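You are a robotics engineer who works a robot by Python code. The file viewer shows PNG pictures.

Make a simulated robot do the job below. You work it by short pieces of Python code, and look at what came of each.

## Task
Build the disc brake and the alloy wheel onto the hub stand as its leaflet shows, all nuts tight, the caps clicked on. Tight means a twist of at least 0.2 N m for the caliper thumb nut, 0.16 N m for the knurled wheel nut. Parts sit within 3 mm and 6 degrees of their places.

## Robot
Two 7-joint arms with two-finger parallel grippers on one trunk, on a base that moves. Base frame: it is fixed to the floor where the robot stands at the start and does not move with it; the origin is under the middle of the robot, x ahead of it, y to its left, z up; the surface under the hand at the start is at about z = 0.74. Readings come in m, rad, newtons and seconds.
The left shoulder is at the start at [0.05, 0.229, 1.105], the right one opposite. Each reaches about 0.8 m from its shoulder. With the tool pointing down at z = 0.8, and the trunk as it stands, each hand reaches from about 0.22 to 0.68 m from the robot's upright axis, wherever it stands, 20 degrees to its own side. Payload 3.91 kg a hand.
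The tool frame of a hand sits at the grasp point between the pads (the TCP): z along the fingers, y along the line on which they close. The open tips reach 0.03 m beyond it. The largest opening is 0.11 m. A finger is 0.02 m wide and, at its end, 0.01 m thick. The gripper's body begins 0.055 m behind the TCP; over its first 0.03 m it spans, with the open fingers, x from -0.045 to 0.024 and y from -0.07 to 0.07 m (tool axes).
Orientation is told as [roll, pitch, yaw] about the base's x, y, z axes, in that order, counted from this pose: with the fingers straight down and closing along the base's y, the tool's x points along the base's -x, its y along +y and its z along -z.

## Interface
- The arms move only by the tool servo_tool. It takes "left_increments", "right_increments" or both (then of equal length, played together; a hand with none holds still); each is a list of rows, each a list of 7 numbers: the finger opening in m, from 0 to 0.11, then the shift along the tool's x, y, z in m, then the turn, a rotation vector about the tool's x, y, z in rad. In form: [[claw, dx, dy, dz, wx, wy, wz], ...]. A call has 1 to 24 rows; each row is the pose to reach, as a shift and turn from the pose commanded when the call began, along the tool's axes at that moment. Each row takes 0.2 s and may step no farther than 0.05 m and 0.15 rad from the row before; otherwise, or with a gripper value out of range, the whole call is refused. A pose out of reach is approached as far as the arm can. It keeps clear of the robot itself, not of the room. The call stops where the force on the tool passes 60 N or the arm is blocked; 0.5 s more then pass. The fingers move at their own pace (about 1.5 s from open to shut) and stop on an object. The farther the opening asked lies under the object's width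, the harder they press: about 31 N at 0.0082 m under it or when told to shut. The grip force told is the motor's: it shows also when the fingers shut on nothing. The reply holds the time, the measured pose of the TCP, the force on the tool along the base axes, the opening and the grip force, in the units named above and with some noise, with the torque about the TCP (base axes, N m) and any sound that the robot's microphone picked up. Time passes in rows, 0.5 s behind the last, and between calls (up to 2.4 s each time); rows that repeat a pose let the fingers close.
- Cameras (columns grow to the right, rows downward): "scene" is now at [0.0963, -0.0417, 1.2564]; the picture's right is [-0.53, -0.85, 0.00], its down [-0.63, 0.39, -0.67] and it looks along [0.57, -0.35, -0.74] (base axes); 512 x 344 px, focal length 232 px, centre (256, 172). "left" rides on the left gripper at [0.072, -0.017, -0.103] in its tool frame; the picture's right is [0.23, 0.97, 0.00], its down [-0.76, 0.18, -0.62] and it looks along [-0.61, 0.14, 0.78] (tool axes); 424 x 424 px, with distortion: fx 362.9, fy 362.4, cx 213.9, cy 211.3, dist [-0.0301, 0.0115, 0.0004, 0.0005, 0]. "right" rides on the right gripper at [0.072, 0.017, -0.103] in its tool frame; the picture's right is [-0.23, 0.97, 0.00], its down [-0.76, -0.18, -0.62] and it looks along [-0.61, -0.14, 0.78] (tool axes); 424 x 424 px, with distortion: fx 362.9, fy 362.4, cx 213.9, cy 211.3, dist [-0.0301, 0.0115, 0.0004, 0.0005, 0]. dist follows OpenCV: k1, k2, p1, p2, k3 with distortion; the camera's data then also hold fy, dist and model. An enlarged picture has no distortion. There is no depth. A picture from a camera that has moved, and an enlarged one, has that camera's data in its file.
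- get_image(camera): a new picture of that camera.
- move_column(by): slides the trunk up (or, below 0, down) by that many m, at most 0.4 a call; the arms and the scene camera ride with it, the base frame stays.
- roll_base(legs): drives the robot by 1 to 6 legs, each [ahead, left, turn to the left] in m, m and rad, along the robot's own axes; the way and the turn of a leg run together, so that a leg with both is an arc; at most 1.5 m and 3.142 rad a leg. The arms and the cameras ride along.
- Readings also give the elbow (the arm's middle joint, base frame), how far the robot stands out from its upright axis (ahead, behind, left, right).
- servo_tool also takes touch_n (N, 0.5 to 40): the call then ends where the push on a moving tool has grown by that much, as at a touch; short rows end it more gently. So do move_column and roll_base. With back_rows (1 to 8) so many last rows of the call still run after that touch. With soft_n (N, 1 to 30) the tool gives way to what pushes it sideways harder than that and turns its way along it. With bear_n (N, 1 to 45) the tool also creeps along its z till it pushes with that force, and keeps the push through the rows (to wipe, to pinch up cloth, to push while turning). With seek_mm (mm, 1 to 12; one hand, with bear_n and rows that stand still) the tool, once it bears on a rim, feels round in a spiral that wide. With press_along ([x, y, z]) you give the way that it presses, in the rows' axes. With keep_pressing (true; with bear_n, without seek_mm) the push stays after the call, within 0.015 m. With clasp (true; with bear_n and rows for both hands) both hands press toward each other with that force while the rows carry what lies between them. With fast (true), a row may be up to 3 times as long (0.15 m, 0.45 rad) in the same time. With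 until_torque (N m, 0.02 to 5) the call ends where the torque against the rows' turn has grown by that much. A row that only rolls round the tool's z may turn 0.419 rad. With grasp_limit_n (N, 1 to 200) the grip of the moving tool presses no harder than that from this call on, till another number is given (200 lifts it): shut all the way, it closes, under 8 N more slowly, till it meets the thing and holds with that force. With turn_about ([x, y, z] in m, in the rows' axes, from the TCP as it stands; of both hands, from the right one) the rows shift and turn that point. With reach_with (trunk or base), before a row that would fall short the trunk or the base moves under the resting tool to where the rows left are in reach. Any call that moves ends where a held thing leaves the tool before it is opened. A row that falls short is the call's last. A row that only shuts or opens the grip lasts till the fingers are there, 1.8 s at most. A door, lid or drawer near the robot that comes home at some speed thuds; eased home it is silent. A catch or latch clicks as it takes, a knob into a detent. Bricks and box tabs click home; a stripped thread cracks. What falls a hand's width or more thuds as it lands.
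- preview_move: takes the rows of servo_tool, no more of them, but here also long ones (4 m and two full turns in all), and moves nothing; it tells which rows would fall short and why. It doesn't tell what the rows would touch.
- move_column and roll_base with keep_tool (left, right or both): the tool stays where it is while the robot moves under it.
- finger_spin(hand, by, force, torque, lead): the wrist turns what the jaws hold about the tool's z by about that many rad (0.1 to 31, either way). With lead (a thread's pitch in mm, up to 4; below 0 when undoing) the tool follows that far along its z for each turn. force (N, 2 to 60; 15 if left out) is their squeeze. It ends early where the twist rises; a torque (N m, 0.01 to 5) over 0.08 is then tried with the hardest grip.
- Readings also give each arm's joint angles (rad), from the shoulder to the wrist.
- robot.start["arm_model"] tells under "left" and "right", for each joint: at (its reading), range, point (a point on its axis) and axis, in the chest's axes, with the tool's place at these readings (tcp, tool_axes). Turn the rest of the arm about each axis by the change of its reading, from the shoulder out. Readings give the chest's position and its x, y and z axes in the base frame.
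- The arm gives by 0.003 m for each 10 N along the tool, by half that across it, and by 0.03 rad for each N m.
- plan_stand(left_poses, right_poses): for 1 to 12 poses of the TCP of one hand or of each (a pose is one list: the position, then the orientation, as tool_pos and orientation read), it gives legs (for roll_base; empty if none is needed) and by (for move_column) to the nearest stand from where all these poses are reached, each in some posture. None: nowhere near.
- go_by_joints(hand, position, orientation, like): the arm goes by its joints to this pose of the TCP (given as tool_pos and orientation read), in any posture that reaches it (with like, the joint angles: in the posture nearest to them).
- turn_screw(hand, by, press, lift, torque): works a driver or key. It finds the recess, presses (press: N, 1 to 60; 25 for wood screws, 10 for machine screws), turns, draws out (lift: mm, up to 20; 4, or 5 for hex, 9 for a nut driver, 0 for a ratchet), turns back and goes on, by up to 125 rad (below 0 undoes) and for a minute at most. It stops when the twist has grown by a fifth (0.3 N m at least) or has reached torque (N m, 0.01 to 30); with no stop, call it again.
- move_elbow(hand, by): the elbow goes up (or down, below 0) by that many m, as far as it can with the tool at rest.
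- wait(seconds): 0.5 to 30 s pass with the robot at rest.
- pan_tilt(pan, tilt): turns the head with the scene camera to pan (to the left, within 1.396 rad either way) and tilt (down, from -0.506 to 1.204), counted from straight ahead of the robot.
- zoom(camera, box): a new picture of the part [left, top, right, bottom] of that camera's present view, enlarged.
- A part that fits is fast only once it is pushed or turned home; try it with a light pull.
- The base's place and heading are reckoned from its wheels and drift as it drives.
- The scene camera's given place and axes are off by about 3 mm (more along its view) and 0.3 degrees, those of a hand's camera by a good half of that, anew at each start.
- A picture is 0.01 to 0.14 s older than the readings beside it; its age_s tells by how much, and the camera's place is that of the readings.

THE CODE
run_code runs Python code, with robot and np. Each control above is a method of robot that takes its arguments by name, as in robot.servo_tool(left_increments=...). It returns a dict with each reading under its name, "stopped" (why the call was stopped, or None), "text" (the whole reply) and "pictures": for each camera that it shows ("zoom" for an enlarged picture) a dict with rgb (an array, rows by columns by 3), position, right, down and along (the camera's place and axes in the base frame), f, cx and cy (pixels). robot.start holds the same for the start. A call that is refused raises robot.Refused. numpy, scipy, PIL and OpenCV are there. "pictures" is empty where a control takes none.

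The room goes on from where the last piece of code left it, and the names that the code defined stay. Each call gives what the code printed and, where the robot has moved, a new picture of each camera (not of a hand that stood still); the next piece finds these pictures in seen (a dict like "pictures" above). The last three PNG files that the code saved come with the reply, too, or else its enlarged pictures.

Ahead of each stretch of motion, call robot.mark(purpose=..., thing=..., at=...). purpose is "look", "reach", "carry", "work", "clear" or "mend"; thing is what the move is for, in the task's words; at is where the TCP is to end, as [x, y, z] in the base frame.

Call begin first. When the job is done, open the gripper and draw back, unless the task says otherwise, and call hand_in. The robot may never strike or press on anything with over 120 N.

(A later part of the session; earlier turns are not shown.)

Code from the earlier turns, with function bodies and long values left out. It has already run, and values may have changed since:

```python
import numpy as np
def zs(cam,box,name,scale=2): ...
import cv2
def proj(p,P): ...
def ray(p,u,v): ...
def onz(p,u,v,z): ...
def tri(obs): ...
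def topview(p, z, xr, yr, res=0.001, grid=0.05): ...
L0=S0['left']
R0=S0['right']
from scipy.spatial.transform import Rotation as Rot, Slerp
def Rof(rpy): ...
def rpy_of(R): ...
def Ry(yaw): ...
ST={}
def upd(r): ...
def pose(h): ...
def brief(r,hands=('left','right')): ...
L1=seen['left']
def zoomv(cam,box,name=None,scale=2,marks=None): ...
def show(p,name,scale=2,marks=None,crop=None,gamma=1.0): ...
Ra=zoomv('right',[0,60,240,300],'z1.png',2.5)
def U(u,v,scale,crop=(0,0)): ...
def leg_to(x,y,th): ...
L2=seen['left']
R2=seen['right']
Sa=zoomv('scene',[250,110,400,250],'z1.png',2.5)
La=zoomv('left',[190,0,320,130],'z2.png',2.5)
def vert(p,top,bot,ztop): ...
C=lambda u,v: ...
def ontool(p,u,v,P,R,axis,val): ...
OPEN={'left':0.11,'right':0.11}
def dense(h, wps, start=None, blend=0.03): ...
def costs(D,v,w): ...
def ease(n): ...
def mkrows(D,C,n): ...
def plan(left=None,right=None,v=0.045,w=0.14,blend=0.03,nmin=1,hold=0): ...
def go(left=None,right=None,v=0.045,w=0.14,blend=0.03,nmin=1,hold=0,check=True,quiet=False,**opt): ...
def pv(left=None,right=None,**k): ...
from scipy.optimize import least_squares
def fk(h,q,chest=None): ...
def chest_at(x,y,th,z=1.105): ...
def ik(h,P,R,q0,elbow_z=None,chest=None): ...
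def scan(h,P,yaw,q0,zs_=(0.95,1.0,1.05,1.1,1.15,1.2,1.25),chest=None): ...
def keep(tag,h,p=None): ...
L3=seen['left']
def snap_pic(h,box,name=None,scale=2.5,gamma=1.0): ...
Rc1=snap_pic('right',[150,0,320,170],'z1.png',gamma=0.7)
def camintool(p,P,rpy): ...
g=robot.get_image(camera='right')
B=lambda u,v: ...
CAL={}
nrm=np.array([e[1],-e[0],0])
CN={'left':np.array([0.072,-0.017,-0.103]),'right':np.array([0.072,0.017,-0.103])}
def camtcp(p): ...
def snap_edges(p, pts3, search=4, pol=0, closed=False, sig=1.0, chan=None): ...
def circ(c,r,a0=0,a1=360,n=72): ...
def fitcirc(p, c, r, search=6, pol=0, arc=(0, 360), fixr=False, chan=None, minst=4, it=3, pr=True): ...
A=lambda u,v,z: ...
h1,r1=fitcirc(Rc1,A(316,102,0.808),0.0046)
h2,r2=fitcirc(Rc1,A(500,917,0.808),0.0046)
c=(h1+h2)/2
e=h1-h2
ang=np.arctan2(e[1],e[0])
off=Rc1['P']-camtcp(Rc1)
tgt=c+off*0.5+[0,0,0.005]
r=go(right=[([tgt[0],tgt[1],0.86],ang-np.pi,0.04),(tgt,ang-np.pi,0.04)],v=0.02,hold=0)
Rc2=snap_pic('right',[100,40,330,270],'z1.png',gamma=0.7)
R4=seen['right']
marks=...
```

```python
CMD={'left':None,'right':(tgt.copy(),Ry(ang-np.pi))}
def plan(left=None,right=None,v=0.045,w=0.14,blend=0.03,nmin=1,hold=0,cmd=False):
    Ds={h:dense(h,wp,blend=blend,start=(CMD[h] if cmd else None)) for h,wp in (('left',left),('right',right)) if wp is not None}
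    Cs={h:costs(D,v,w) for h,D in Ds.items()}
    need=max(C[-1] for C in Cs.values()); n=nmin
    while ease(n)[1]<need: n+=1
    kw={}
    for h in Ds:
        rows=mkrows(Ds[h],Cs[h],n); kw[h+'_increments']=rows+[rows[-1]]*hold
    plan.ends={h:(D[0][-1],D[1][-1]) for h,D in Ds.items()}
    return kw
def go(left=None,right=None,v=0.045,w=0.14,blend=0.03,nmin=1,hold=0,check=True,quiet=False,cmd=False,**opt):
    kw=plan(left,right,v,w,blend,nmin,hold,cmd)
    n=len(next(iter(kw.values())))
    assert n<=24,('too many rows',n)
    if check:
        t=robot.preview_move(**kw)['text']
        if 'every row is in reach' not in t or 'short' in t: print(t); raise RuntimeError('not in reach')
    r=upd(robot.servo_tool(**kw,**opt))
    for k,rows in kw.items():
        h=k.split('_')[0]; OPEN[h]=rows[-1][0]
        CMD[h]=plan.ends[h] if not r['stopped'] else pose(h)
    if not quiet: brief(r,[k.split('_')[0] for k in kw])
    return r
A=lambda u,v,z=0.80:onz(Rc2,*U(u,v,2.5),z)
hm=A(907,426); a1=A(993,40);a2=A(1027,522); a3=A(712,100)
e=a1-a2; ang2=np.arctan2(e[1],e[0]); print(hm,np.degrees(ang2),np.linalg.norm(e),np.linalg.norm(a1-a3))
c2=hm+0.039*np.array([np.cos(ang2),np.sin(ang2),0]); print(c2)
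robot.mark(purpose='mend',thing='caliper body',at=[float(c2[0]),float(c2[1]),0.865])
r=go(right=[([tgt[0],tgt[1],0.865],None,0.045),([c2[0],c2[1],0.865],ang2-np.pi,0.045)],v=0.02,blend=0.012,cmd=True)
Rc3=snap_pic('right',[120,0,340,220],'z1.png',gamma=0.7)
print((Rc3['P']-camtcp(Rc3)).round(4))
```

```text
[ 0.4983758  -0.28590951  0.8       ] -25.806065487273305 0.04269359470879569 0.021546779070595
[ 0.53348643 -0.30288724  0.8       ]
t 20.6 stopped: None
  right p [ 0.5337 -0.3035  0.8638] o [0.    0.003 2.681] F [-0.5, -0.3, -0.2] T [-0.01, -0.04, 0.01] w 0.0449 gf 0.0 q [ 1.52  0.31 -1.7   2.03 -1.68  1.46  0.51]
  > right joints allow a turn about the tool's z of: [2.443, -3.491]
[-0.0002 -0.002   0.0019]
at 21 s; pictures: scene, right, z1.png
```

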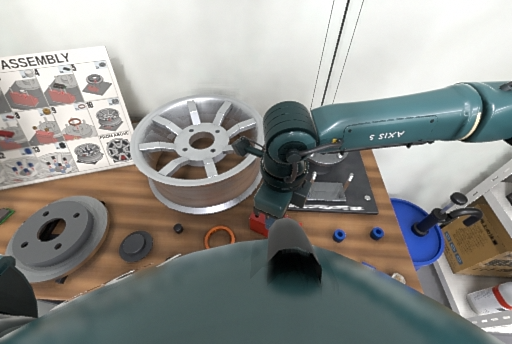

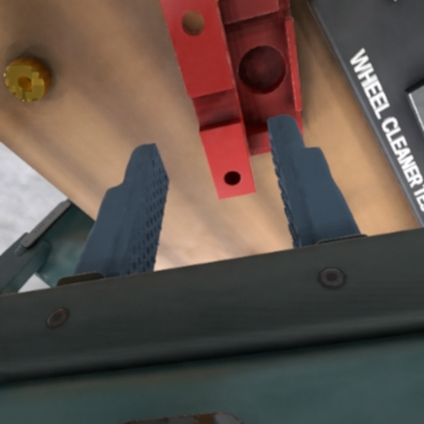

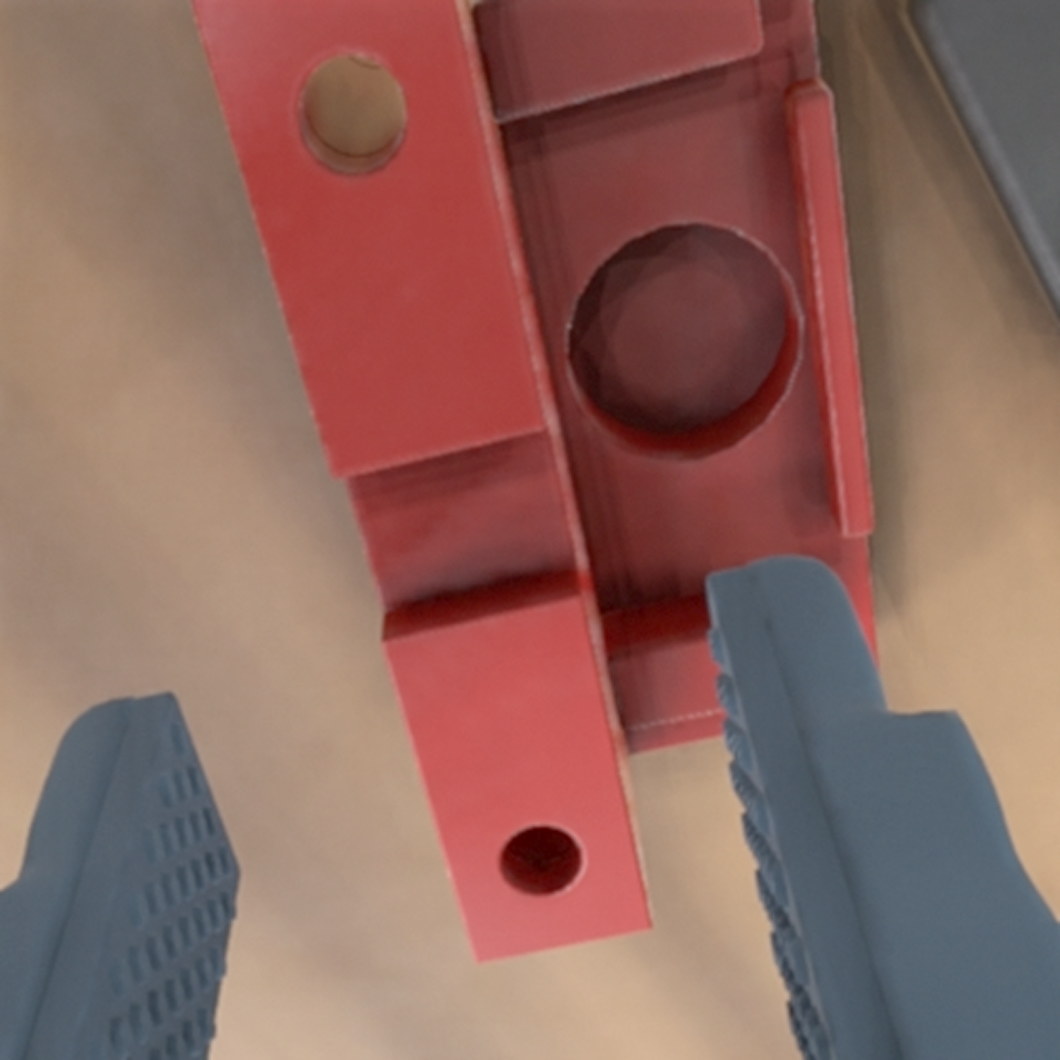

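```python
A=lambda u,v,z=0.80:onz(Rc3,*U(u,v,2.5),z)
h1,r1=fitcirc(Rc3,A(352,113),0.0046,search=3); h2,r2=fitcirc(Rc3,A(542,860),0.0046,search=3)
c=(h1+h2)/2; e=h1-h2; ang=np.arctan2(e[1],e[0]); print(c,np.linalg.norm(e),np.degrees(ang))
P,R=pose('right'); print('in tool (camera-implied)',(R.T@(c-camtcp(Rc3))).round(4))
# fingertip corners in the camera-implied tool frame
for n,(u,v) in dict(a=(174,692),b=(240,872),c=(707,577)).items(): print(n,ontool(Rc3,*U(u,v,2.5),camtcp(Rc3),R,2,0.03))
for n,(u,v) in dict(a=(283,472),b=(344,645),c=(744,374)).items(): print(n,ontool(Rc2,*U(u,v,2.5),camtcp(Rc2),Rc2['R'],2,0.03))
tgt=c+(P-camtcp(Rc3))+[0,0,0.006]; tgt[2]=0.806
robot.mark(purpose='reach',thing='caliper body',at=[float(x) for x in tgt])
r=go(right=[(tgt,ang-np.pi,0.045)],v=0.015,touch_n=6)
Rc4=snap_pic('right',[100,0,360,260],'z1.png',gamma=0.7)
print((Rc4['P']-camtcp(Rc4)).round(4))
```

```text
circle [ 0.572  -0.3219  0.8   ] d 0.0095 n 71 mad 0.06mm
circle [ 0.5014 -0.2879  0.8   ] d 0.0093 n 72 mad 0.04mm
[ 0.53668835 -0.30489068  0.8       ] 0.07840538092318233 -25.686376235273745
in tool (camera-implied) [0.0038 0.0018 0.0619]
a [ 0.0092 -0.0221  0.03  ]
b [-0.0097 -0.0221  0.03  ]
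c [0.0093 0.0238 0.03  ]
a [ 0.009  -0.0199  0.03  ]
b [-0.0098 -0.0201  0.03  ]
c [0.0089 0.0214 0.03  ]
t 23.3 stopped: None
  right p [ 0.5339 -0.306   0.8062] o [-5.000e-03 -1.000e-03  2.696e+00] F [0.1, -0.1, -1.1] T [0.01, -0.01, 0.03] w 0.0449 gf 0.0 q [ 1.43  0.29 -1.79  1.96 -1.8   1.38  0.47]
  > right joints allow a turn about the tool's z of: [2.618, -3.491]
[-0.0012 -0.0005  0.0006]
at 23 s; pictures: scene, right, z1.png
```

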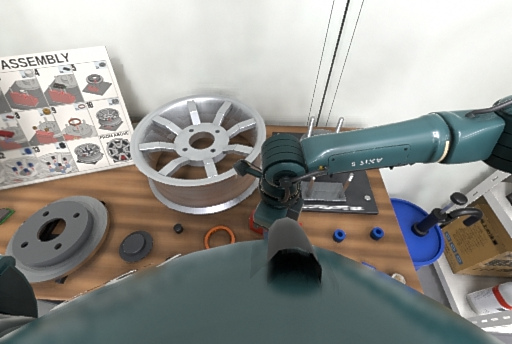

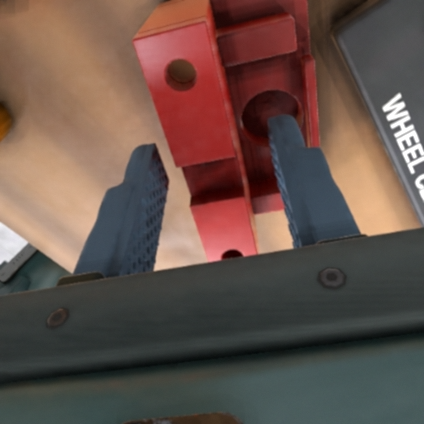

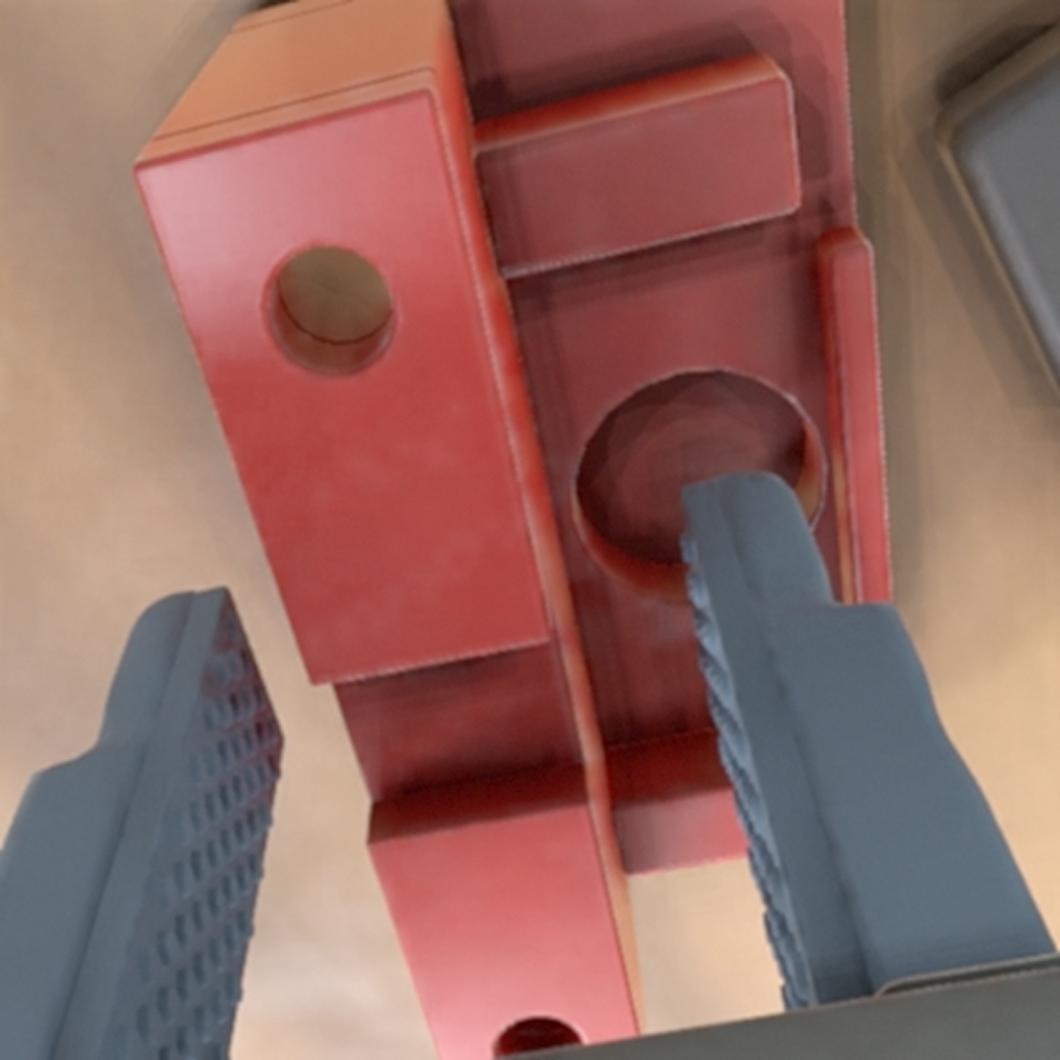

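```python
def seg(a,b,n=14,m=0.08): 
    a=np.array(a,float);b=np.array(b,float); return a+(b-a)*np.linspace(m,1-m,n)[:,None]
def fitmodel(pics,model,x0,free,search=(5,2.5,2),pr=True,minst=5,prior=None):
    # model(x,i)-> list of (points, closed, pol) in the frame of picture i
    x=np.array(x0,float); free=list(free)
    for sr in search:
        data=[]
        for i,p in enumerate(pics):
            for j,(pts,cl,pol) in enumerate(model(x,i)):
                E,n,st=snap_edges(p,pts,sr,pol,cl); data.append((i,j,E,n,st>minst))
        def f(y):
            xx=x.copy(); xx[free]=y; ms=[model(xx,i) for i in range(len(pics))]
            out=[np.sum((proj(pics[i],ms[i][j][0])-E)*n,1)[ok] for i,j,E,n,ok in data]
            if prior is not None: out.append(np.atleast_1d(prior(xx)))
            return np.concatenate(out)
        s=least_squares(f,x[free],loss='cauchy',f_scale=0.4,x_scale=1e-3); x[free]=s.x
    if pr: print('fit n',len(s.fun),'mad px %.2f'%np.median(np.abs(s.fun)),np.round(x,4))
    return x
def T3(x,pts):
    R=Rot.from_euler('zyx',[x[3],0,0]).as_matrix()
    return pts@R.T+np.array(x[:3])
def cal_curves(hp=0.04,hr=0.0047,hw=0.0108,hl=0.0527,nw=0.009,by=0.0265,bz=-0.0415,br=0.0128):
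    C=[(circ([hp,0,0],hr,n=36),True,0),(circ([-hp,0,0],hr,n=36),True,0),(circ([0,-by,bz],br,n=36),True,0)]
    for s in(1,-1):
        C+=[(seg([s*nw,hw,0],[s*hl,hw,0]),False,0),(seg([s*nw,-hw,0],[s*hl,-hw,0]),False,0),(seg([s*hl,-hw,0],[s*hl,hw,0],8),False,0),(seg([s*nw,-hw,0],[s*nw,hw,0],8),False,0)]
    return C
def m2(x,i):
    X=x[:4].copy()
    if i==1: X[:3]+=x[4:7]; X[3]+=x[7]
    return [(T3(X,a),b,c_) for a,b,c_ in cal_curves(0.04,*x[8:15])]
x0=[c[0]-0.0008,c[1]+0.0005,0.796,ang,0,0,0,0,0.0047,0.0108,0.0527,0.009,0.0265,-0.0415,0.0128]
xx=fitmodel([Rc3,Rc4],m2,x0,range(15),search=(10,6,3,2))
show(Rc4,'z1.png',2.5,marks=[a for a,_,_ in m2(xx,1)]); show(Rc3,'z2.png',2.5,marks=[a for a,_,_ in m2(xx,0)])
print('camera delta given',Rc4['position']-Rc3['position'],'true',Rc4['position']-Rc3['position']-xx[4:7],'reading',Rc4['P']-Rc3['P'])
print('in tool',Rc4['R'].T@(xx[:3]+xx[4:7]-camtcp(Rc4)))
```

```text
fit n 312 mad px 0.32 [ 5.355e-01 -3.041e-01  7.966e-01 -4.456e-01 -6.000e-04 -4.000e-04
  1.200e-03 -1.300e-03  4.800e-03  1.090e-02  5.250e-02  8.900e-03
  2.720e-02 -4.140e-02  1.360e-02]
camera delta given [ 0.002  -0.0038 -0.0567] true [ 0.00258235 -0.00344018 -0.05788833] reading [ 0.0002 -0.0025 -0.0576]
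in tool [-0.00056692 -0.00084828  0.00777448]
at 23 s; pictures: z1.png, z2.png
```

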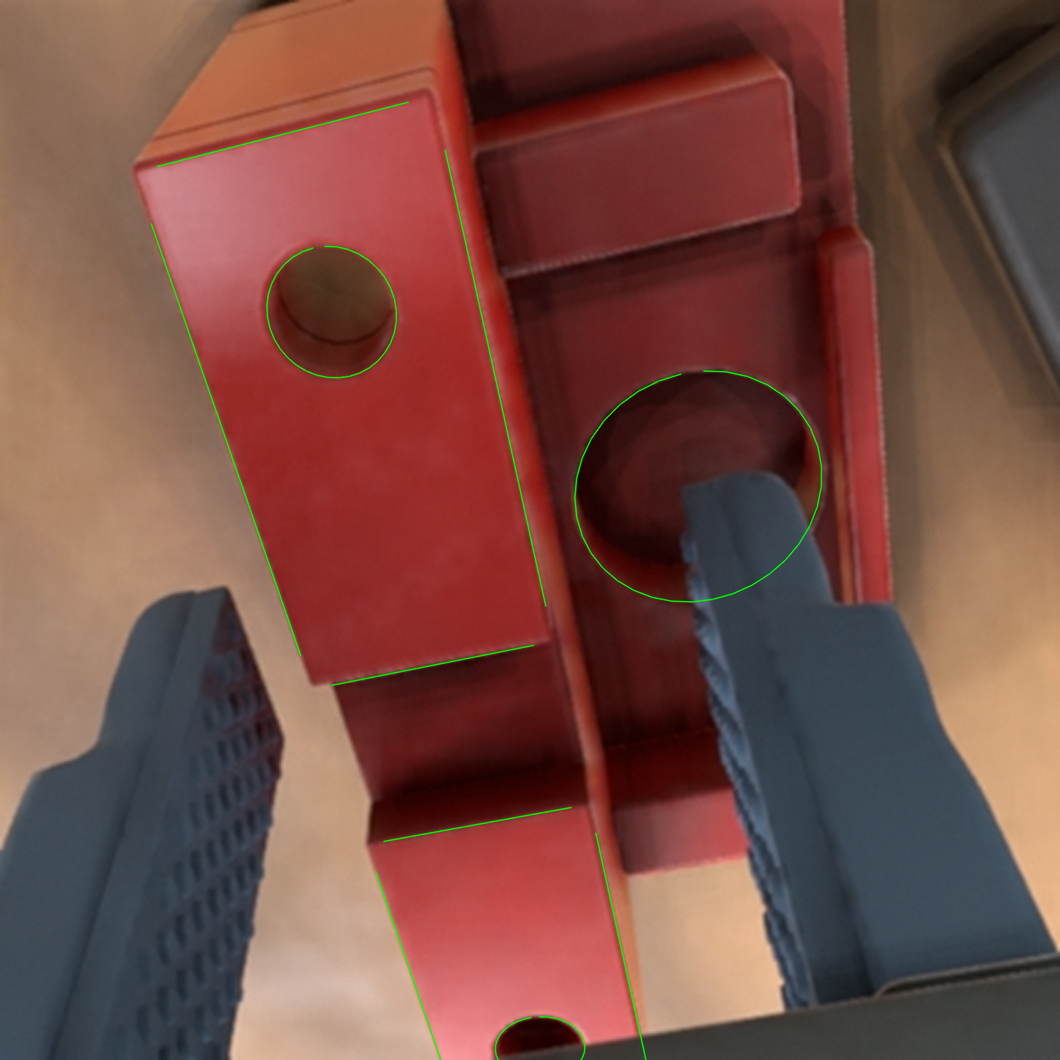

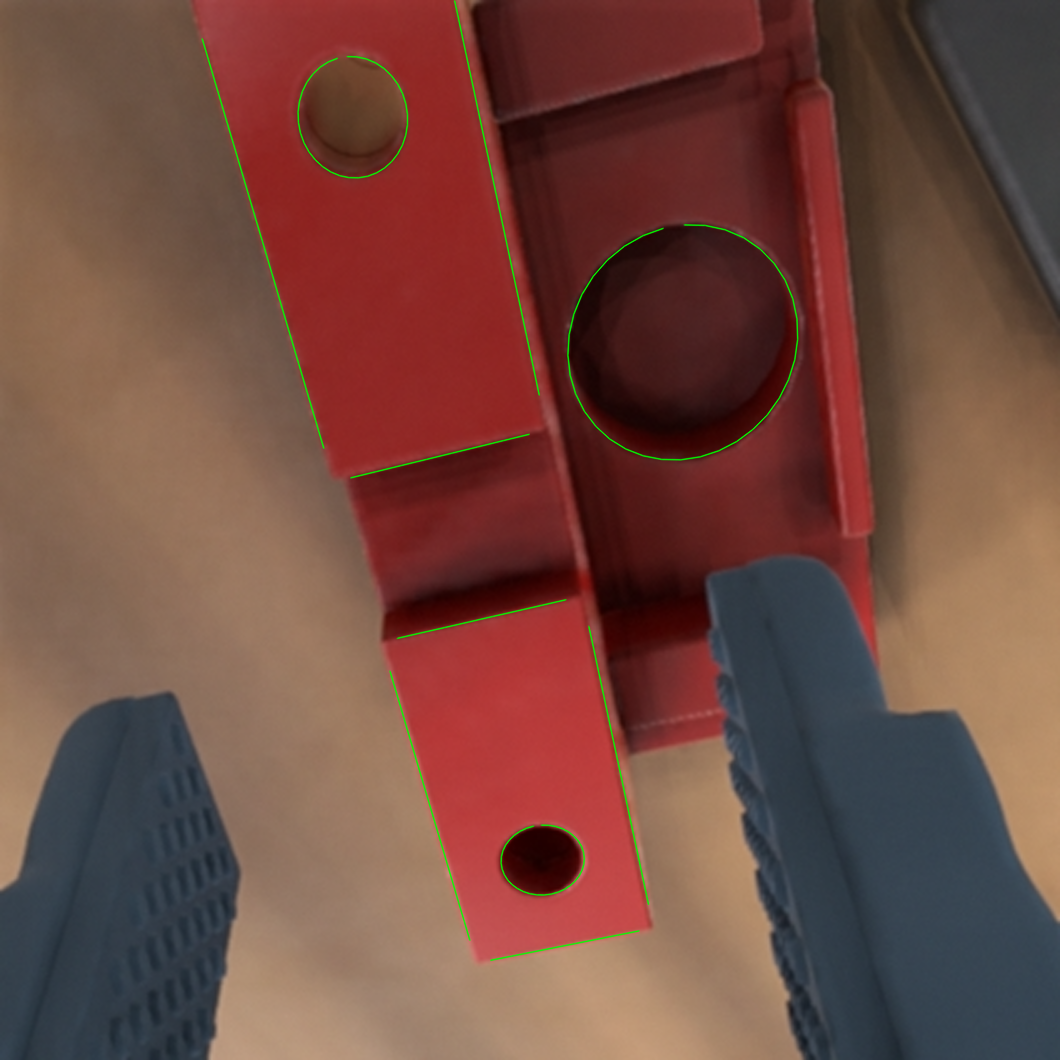

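```python
def grip(h,w,n=1,**k):
    r=upd(robot.servo_tool(**{h+'_increments':[[w,0,0,0,0,0,0]]*n},**k)); OPEN[h]=w; brief(r,[h]); return r
robot.mark(purpose='reach',thing='caliper body',at=[float(x) for x in tgt])
r=grip('right',0.008)
assert 0.017<r['right_grip_width']<0.025
syaw=np.radians(-3.5)
robot.mark(purpose='carry',thing='caliper body',at=[0.402,-0.395,0.826])
P,R=pose('right')
r=go(right=[(P+[0,0,0.06],None),([0.406,-0.328,0.94],syaw-np.pi)],v=0.03,hold=2)
Rp1=snap_pic('right',[0,0,424,424],'z1.png',gamma=0.7)
Rp1z=snap_pic('right',[200,0,424,224],'z2.png',gamma=0.7)
print((Rp1['P']-camtcp(Rp1)).round(4))
```

```text
t 24.1 stopped: None
  right p [ 0.5341 -0.3058  0.8063] o [-3.000e-03  1.000e-03  2.696e+00] F [0.7, 1.1, -0.7] T [-0.07, 0.01, -0.01] w 0.0222 gf 31.0 q [ 1.43  0.29 -1.79  1.96 -1.8   1.38  0.48]
  > right joints allow a turn about the tool's z of: [2.618, -3.491]
t 26.4 stopped: None
  right p [ 0.4077 -0.3281  0.9429] o [-0.005 -0.005  3.085] F [0.5, 0.3, -3.7] T [0.0, 0.0, -0.01] w 0.0222 gf 30.8 q [ 1.67  0.73 -1.59  2.13 -1.48  1.58 -0.22]
  > right joints allow a turn about the tool's z of: [3.142, -2.793]
[-0.0006 -0.0003  0.0022]
at 26 s; pictures: scene, right, z1.png, z2.png
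```

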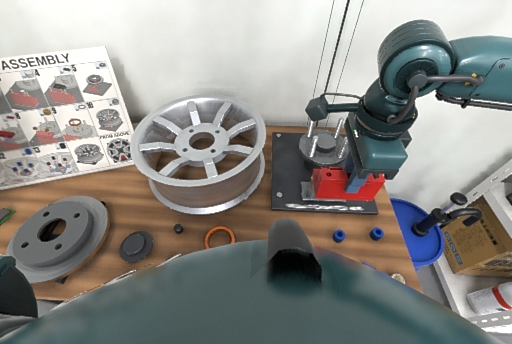

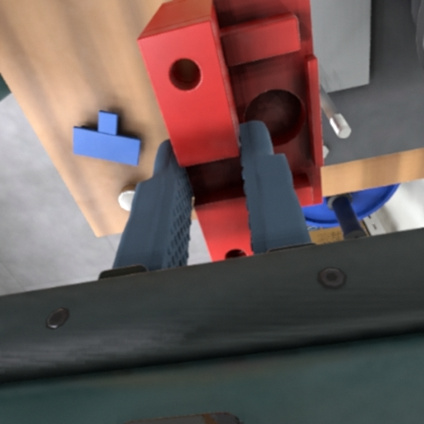

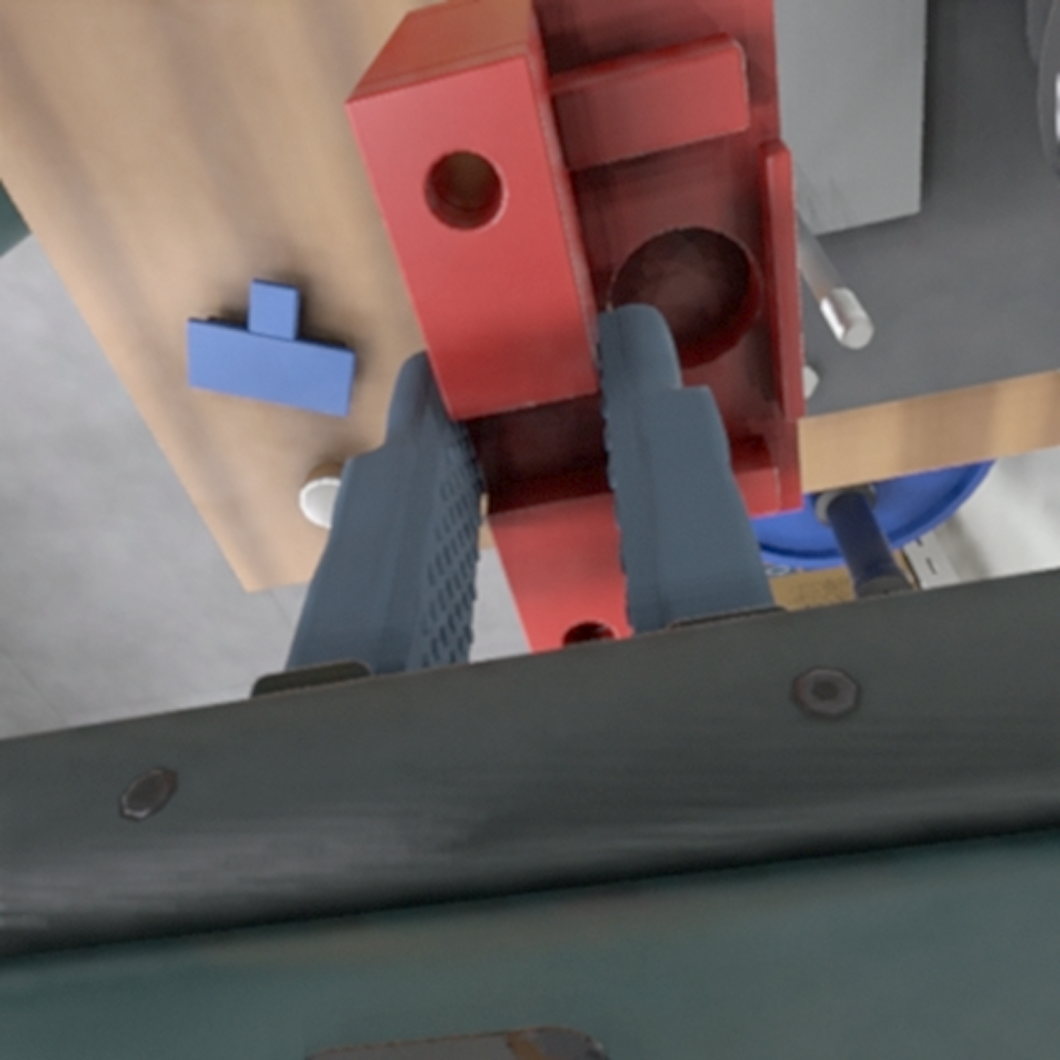

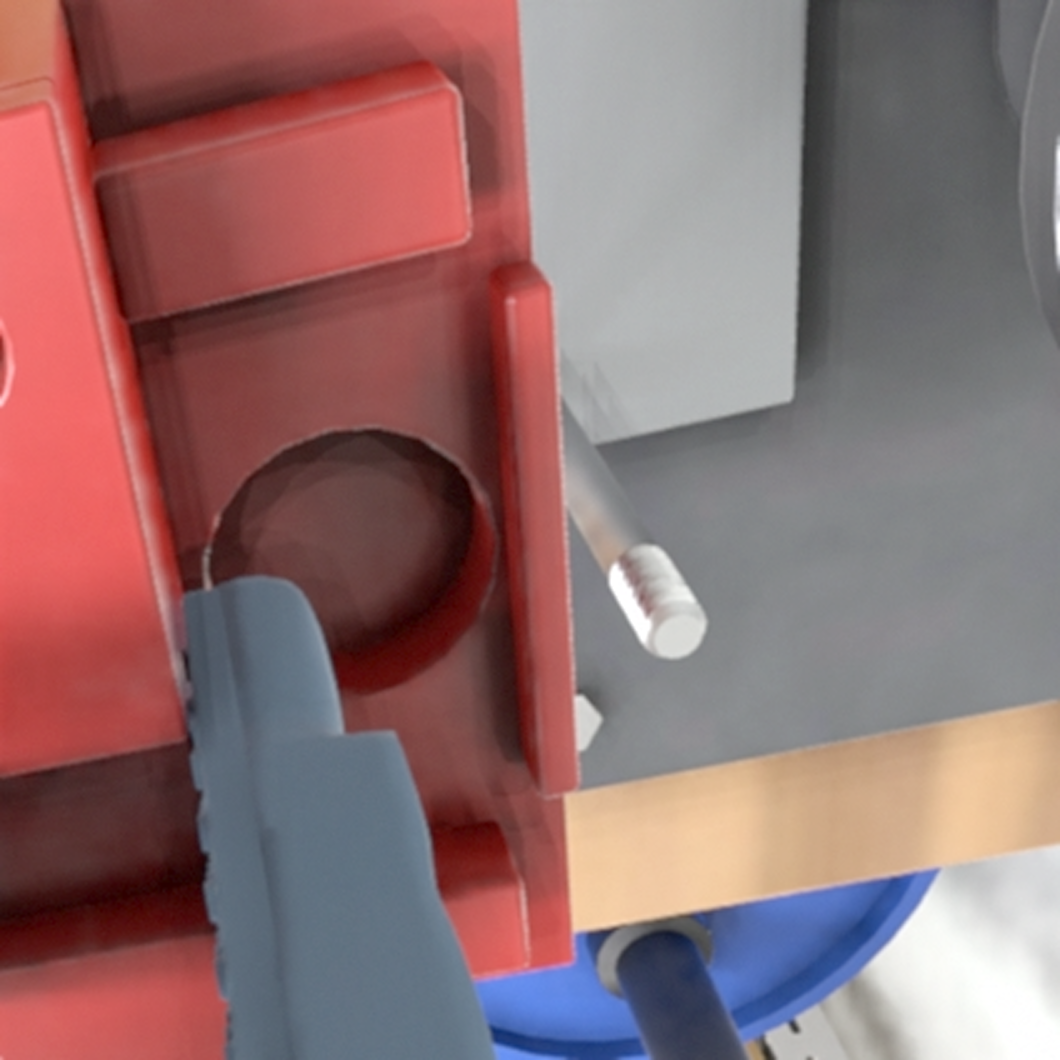

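```python
def withrot(p,rv):
    # picture with its axes turned by rv (camera axes)
    q=dict(p); C=np.array([p['right'],p['down'],p['along']],float).T
    Uu,_,Vt=np.linalg.svd(C); C=Uu@Vt@Rot.from_rotvec(rv).as_matrix()
    q['right'],q['down'],q['along']=C.T; return q
names=['Hp','a','yf','yb','D','s','Hs','Hb','bx','by1','by2','bz','px','py1','py2']
g0=dict(Hp=0.09,a=0.0525,yf=0.011,yb=-0.045,D=0.11,s=0.0354,Hs=0.127,Hb=-0.006,bx=0.11,by1=-0.005,by2=-0.22,bz=-0.003,px=0.13,py1=0.034,py2=-0.24)
def spts(g):
    return {'pin+':[0.04,0,g['Hp']],'pin-':[-0.04,0,g['Hp']],
     'st++':[g['s'],-g['D']+g['s'],g['Hs']],'st-+':[-g['s'],-g['D']+g['s'],g['Hs']],'st+-':[g['s'],-g['D']-g['s'],g['Hs']],'st--':[-g['s'],-g['D']-g['s'],g['Hs']],
     'p+f':[g['a'],g['yf'],0],'p-f':[-g['a'],g['yf'],0],'p+b':[g['a'],g['yb'],0],'p-b':[-g['a'],g['yb'],0],
     'b+f':[g['bx'],g['by1'],g['bz']],'b-f':[-g['bx'],g['by1'],g['bz']],'b+b':[g['bx'],g['by2'],g['bz']],'b-b':[-g['bx'],g['by2'],g['bz']],
     'c+f':[g['px'],g['py1'],g['Hb']],'c-f':[-g['px'],g['py1'],g['Hb']],'c+b':[g['px'],g['py2'],g['Hb']],'c-b':[-g['px'],g['py2'],g['Hb']]}
obs=[(Ra,'r',2.5,{'st--':(112,522),'st-+':(410,462),'st++':(535,705),'pin-':(767,294),'pin+':(860,579),'p-f':(824,89),'p-b':(627,135),'p+b':(748,466),'p+f':(918,431),'b+f':(917,583),'c+f':(1041,596)}),
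 (Sa,'s',2.5,{'pin+':(575,385),'pin-':(805,395),'st++':(585,164),'st-+':(776,172),'st+-':(565,47),'b+f':(360,516),'b-f':(902,539),'b+b':(356,153),'b-b':(793,167),'p+f':(504,549),'p-f':(769,557),'p-b':(746,449),'p+b':(496,438),'c+f':(311,599),'c-f':(970,627),'c+b':(318,134),'c-b':(821,150)}),
 (Rp1z,'r',2.5,{'pin-':(677,637),'p-b':(793,401)})]
def ba(y):
    g=dict(zip(names,y[:15])); rs,rr=y[15:18],y[18:21]; S=spts(g); out=[]
    for i,(p,cam,sc_,d) in enumerate(obs):
        X=y[21+4*i:25+4*i]; q=withrot(p,rs if cam=='s' else rr)
        for k,uv in d.items(): out+=list((proj(q,T3(X,np.array([S[k]])))[0]-U(*uv,sc_))/0.4)
        if i==2:
            for uv,ax,val in (((807,0),1,g['yb']),((597,443),0,-g['a'])):
                Q=onz(q,*U(*uv,2.5),X[2]); Ql=Rot.from_euler('z',-X[3]).apply(Q-X[:3]); out.append((Ql[ax]-val)/0.00015)
    out+=list(rs/0.004)+list(rr/0.002)
    return np.array(out)
y0=np.array([g0[n] for n in names]+[0]*6+[0.44,-0.405,0.76,0]+[0.402,-0.395,0.76,-0.06]*2)
s=least_squares(ba,y0,x_scale=1e-3); y=s.x; cov=np.linalg.inv(s.jac.T@s.jac); sd=np.sqrt(np.diag(cov))
print('rms',np.sqrt(np.mean(s.fun**2)))
print({n:(round(y[i],4),round(sd[i],4)) for i,n in enumerate(names)})
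print(y[15:21].round(4)); print(y[21:].reshape(3,4).round(4)); print(sd[21:].reshape(3,4).round(4))
G=dict(zip(names,y[:15]))
# caliper in the hand
Rp1c=snap_pic('right',[120,0,340,270])
P,R=camtcp(Rp1c),Rp1c['R']
def m3(x,i):
    Rr=Rot.from_euler('z',x[3]).as_matrix()@Rot.from_rotvec([x[4],x[5],0]).as_matrix()
    return [(a@Rr.T+x[:3],b,c_) for a,b,c_ in cal_curves(0.04,*xx[8:15])]
cin=P+R@np.array([-0.0005,0.0008,0.0078])
xc=fitmodel([Rp1c],m3,[*cin,rpy_of(R)[2]-np.pi,0,0],range(6),search=(6,3,2))
print('in tool',(R.T@(xc[:3]-P)).round(4)); show(Rp1c,'z1.png',2.5,marks=[a for a,_,_ in m3(xc,0)])
Sy=zoomv('scene',[280,140,400,225],'z2.png',2.5)
```

```text
rms 0.8035181391050855
{'Hp': (np.float64(0.0906), np.float64(0.0006)), 'a': (np.float64(0.0524), np.float64(0.0002)), 'yf': (np.float64(0.011), np.float64(0.0003)), 'yb': (np.float64(-0.0431), np.float64(0.0003)), 'D': (np.float64(0.1137), np.float64(0.0005)), 's': (np.float64(0.0352), np.float64(0.0002)), 'Hs': (np.float64(0.1243), np.float64(0.0007)), 'Hb': (np.float64(-0.0096), np.float64(0.0007)), 'bx': (np.float64(0.1098), np.float64(0.0005)), 'by1': (np.float64(-0.0038), np.float64(0.0004)), 'by2': (np.float64(-0.224), np.float64(0.0014)), 'bz': (np.float64(-0.0044), np.float64(0.0007)), 'px': (np.float64(0.1288), np.float64(0.0006)), 'py1': (np.float64(0.0335), np.float64(0.0004)), 'py2': (np.float64(-0.2432), np.float64(0.0015))}
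[ 0.0044 -0.0037  0.003  -0.0028 -0.0002 -0.0002]
[[ 4.455e-01 -4.053e-01  7.585e-01 -1.000e-04]
 [ 4.030e-01 -3.987e-01  7.641e-01 -6.000e-02]
 [ 4.050e-01 -3.965e-01  7.598e-01 -5.680e-02]]
[[0.0008 0.0006 0.0018 0.0026]
 [0.0015 0.0017 0.0023 0.0041]
 [0.0012 0.0005 0.0022 0.0037]]
fit n 145 mad px 0.37 [ 0.4078 -0.3282  0.9329 -0.055   0.0012  0.0073]
in tool [-0.0005  0.0004  0.0078]
at 26 s; pictures: z1.png, z2.png
```

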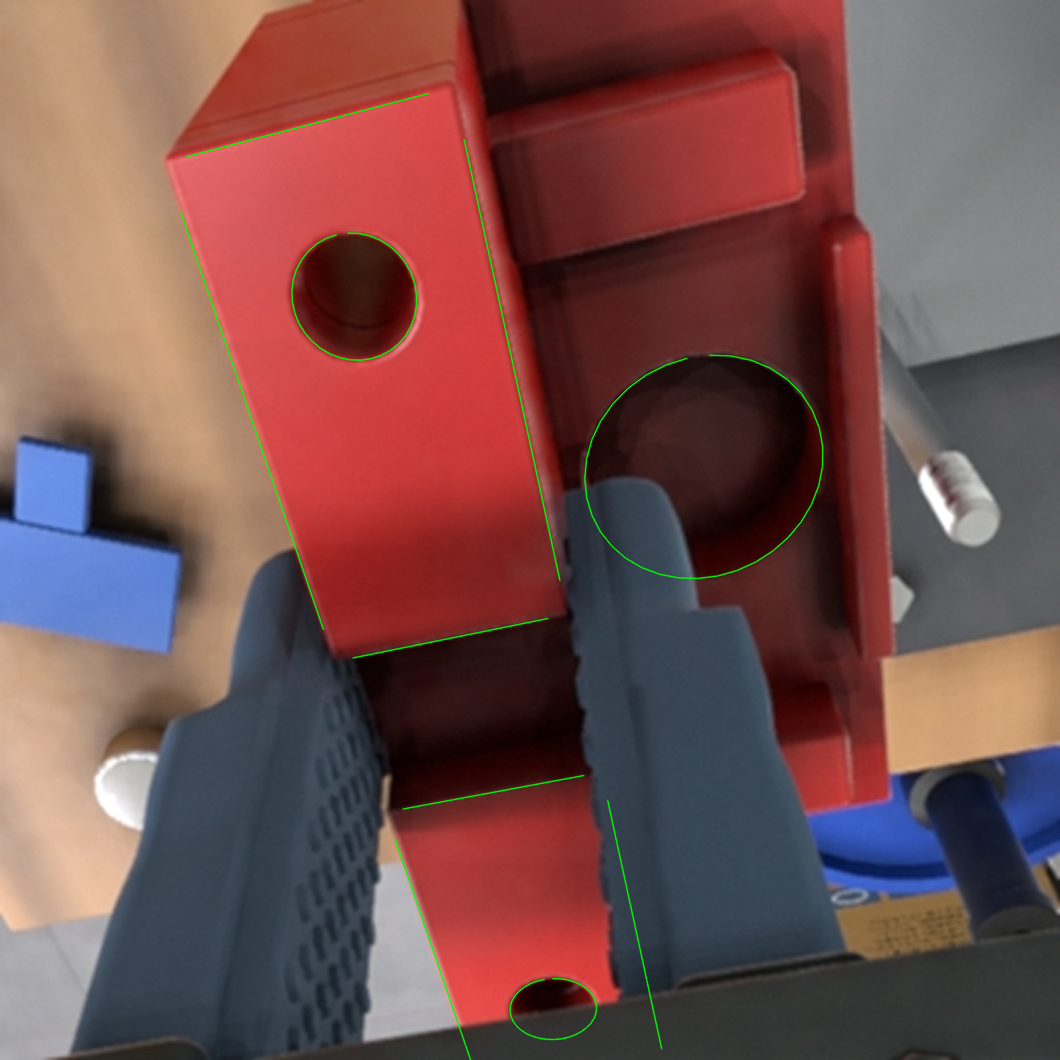

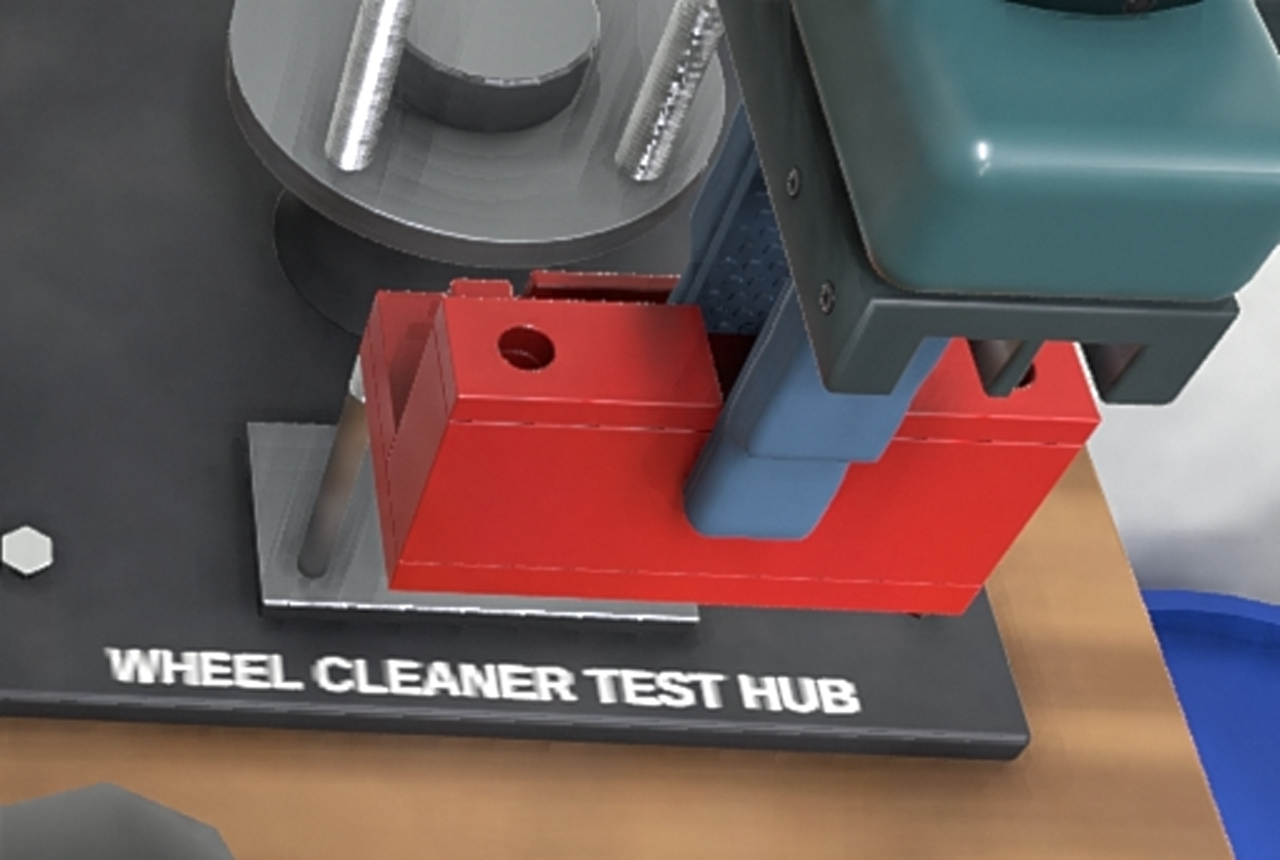

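```python
def handfor(p,Po,Ro,Pd,Rd):
    Ph=camtcp(p); D=Rd@Ro.T
    return p['P']+(np.array(Pd)+D@(Ph-np.array(Po))-Ph), D@p['R']
Rz=lambda a:Rot.from_euler('z',a).as_matrix()
Ro=Rz(xc[3])@Rot.from_rotvec([xc[4],xc[5],0]).as_matrix()
STAND=np.array([0.4045,-0.3967,0.759,-0.058])
Pt,Rt=handfor(Rp1c,xc[:3],Ro,[0.4045,-0.3967,0.914],Rz(-0.058)); print(Pt,rpy_of(Rt))
P,R=pose('right')
r=go(right=[([Pt[0],Pt[1]+0.01,P[2]-0.004],Rt),(Pt,Rt)],v=0.018,blend=0.01,hold=2)
Rp2=snap_pic('right',[0,0,424,424])
print((Rp2['P']-camtcp(Rp2)).round(4))
Rp2z=snap_pic('right',[200,0,424,224],'z1.png',gamma=0.7)
Sy=zoomv('scene',[280,130,400,215],'z2.png',2.5)
```

```text
[ 0.40438996 -0.39662817  0.92399482] [-3.83963150e-03  2.27408469e-03  3.08199324e+00]
t 28.1 stopped: None
  right p [ 0.4045 -0.396   0.9205] o [2.000e-03 5.000e-03 3.086e+00] F [0.1, -0.2, -2.9] T [0.03, 0.01, -0.01] w 0.0222 gf 31.0 q [ 1.61  0.65 -1.61  1.87 -1.54  1.54 -0.4 ]
  > right joints allow a turn about the tool's z of: [3.316, -2.618]
[-0.0005  0.0001 -0.0002]
at 28 s; pictures: scene, right, z1.png, z2.png
```

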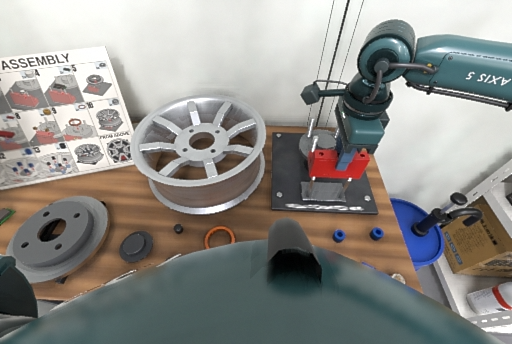

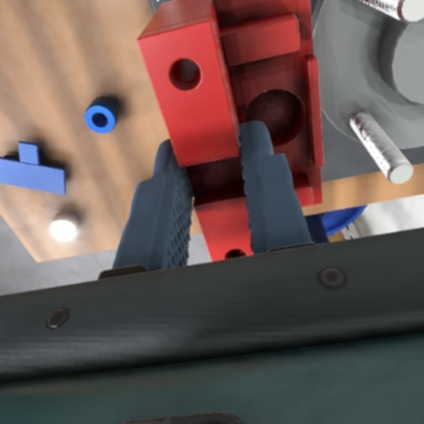

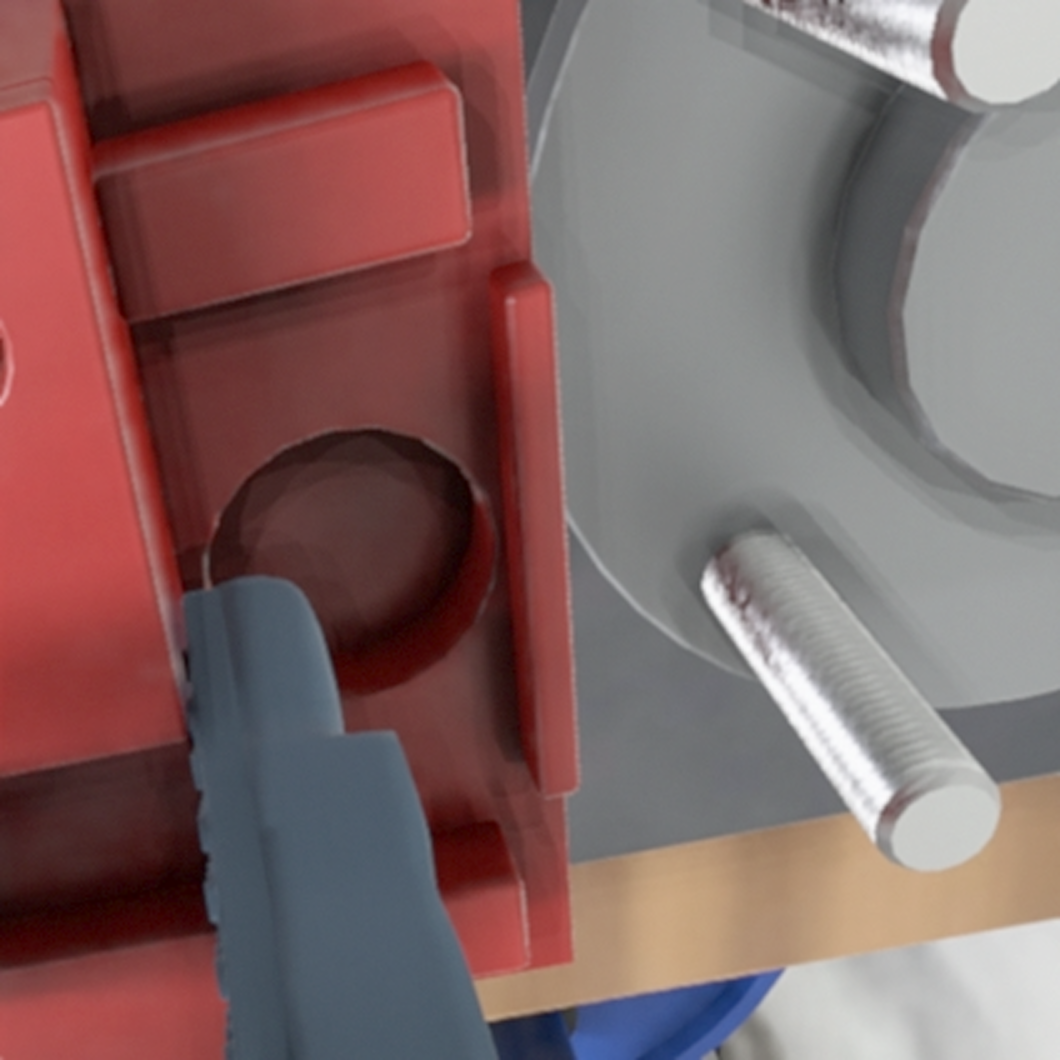

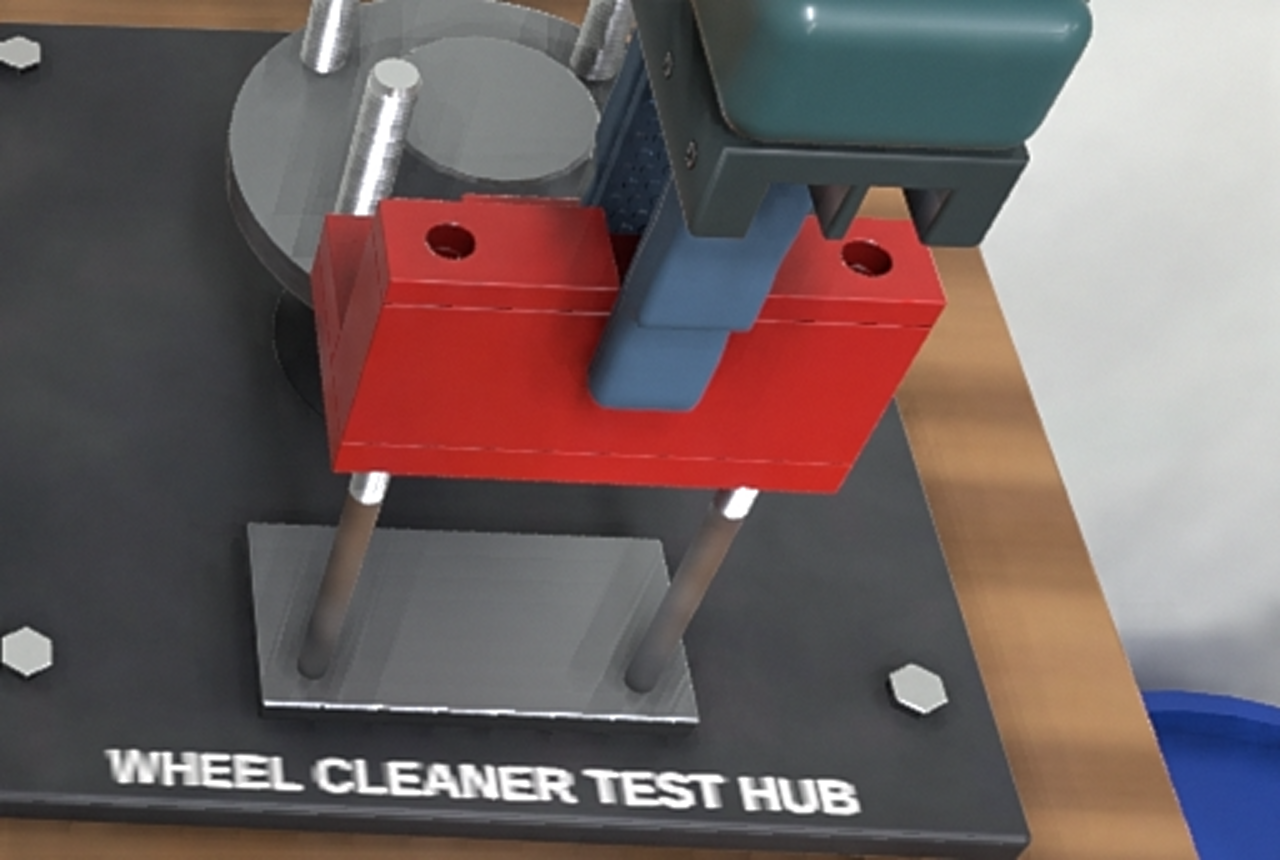

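```python
def pnp4(p,d,S,x0,sc_=2.5,extra=None,pr=True):
    def f(x): return np.concatenate([proj(p,T3(x,np.array([S[k]],float)))[0]-U(*uv,sc_) for k,uv in d.items()]+([extra(x)] if extra else []))
    s=least_squares(f,x0,x_scale=1e-3)
    if pr: print(s.x.round(4),'rms %.2f'%np.sqrt(np.mean(s.fun**2)))
    return s.x
RS=y[15:18].copy(); RR=y[18:21].copy()
q=withrot(Sy,RS); S=spts(G)
xs=pnp4(q,{'p+f':(261,701),'p-f':(697,718),'p-b':(662,541),'p+b':(248,523),'b+f':(27,651),'b-f':(918,688),'b+b':(19,51),'st++':(396,75)},S,STAND)
CS={'h+':[0.04,0,0],'h-':[-0.04,0,0],'t+':[0.0525,0.0109,0],'t-':[-0.0525,0.0109,0],'b+':[0.0525,0.0109,-0.059],'b-':[-0.0525,0.0109,-0.059],'tb+':[0.0525,-0.0109,0]}
xk=pnp4(q,{'h+':(450,241),'h-':(867,258),'t+':(386,281),'t-':(945,303),'b+':(334,470),'b-':(835,492),'tb+':(381,198)},CS,[0.4045,-0.3967,0.914,-0.058])
print('scene: caliper - pins',(xk-xs).round(4))
for zt in (0.882,0.884):
    a1,_=fitcirc(Rp2z,onz(Rp2z,*U(943,826,2.5),zt),0.0046,pol=-1); a2,_=fitcirc(Rp2z,onz(Rp2z,*U(1018,32,2.5),zt),0.0046,pol=-1,fixr=True)
    e=a2-a1; an=np.arctan2(e[1],e[0]); mid=(a1+a2)/2+Rz(an)@[0,G['D']-G['s'],0]
    print(zt,np.linalg.norm(e).round(4),an.round(4),mid.round(4))
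print('caliper top centre',(camtcp(Rp2z)+Rp2z['R']@[-0.0005,0.0004,0.0078]).round(4))
```

```text
[ 0.4028 -0.3986  0.7648 -0.0614] rms 0.54
[ 0.4023 -0.3966  0.9188 -0.0691] rms 0.71
scene: caliper - pins [-0.0006  0.002   0.154  -0.0077]
circle [ 0.3644 -0.475   0.882 ] d 0.0101 n 68 mad 0.05mm
circle [ 0.4354 -0.4783  0.882 ] d 0.0092 n 33 mad 0.08mm
0.882 0.0711 -0.0471 [ 0.4036 -0.3983  0.882 ]
circle [ 0.366  -0.4742  0.884 ] d 0.0100 n 68 mad 0.05mm
circle [ 0.4361 -0.4775  0.884 ] d 0.0092 n 32 mad 0.07mm
0.884 0.0702 -0.0474 [ 0.4047 -0.3974  0.884 ]
caliper top centre [ 0.4045 -0.3964  0.9129]
at 28 s; pictures: none, as the robot has not moved
```

```python
P,R=pose('right')
Rt=Rof([-0.002,0.002,3.085])
r=go(right=[(P+[0,-0.0012,-0.002],Rt),(P+[0,-0.0012,-0.099],Rt)],v=0.005,blend=0.001,touch_n=7)
Sy=zoomv('scene',[280,130,400,215],'z2.png',2.5)
```

```text
t 33.1 stopped: stopped in row 22 (right hand): the force on the tool changed by as much as was asked; the commanded pose now lies on the row's line, as far along as the tool got
  right p [ 0.4043 -0.3982  0.8283] o [-2.000e-03  0.000e+00  3.082e+00] F [-1.4, 0.6, -2.8] T [0.03, -0.05, 0.04] w 0.0222 gf 31.4 q [ 1.48  0.62 -1.73  1.82 -1.7   1.38 -0.4 ]
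  > right joints allow a turn about the tool's z of: [3.491, -2.618]
  > stopped in row 22 (right hand): the force on the tool changed by as much as was asked; the commanded pose now lies on the row's line, as far along as the tool got
at 33 s; pictures: scene, right, z2.png
```

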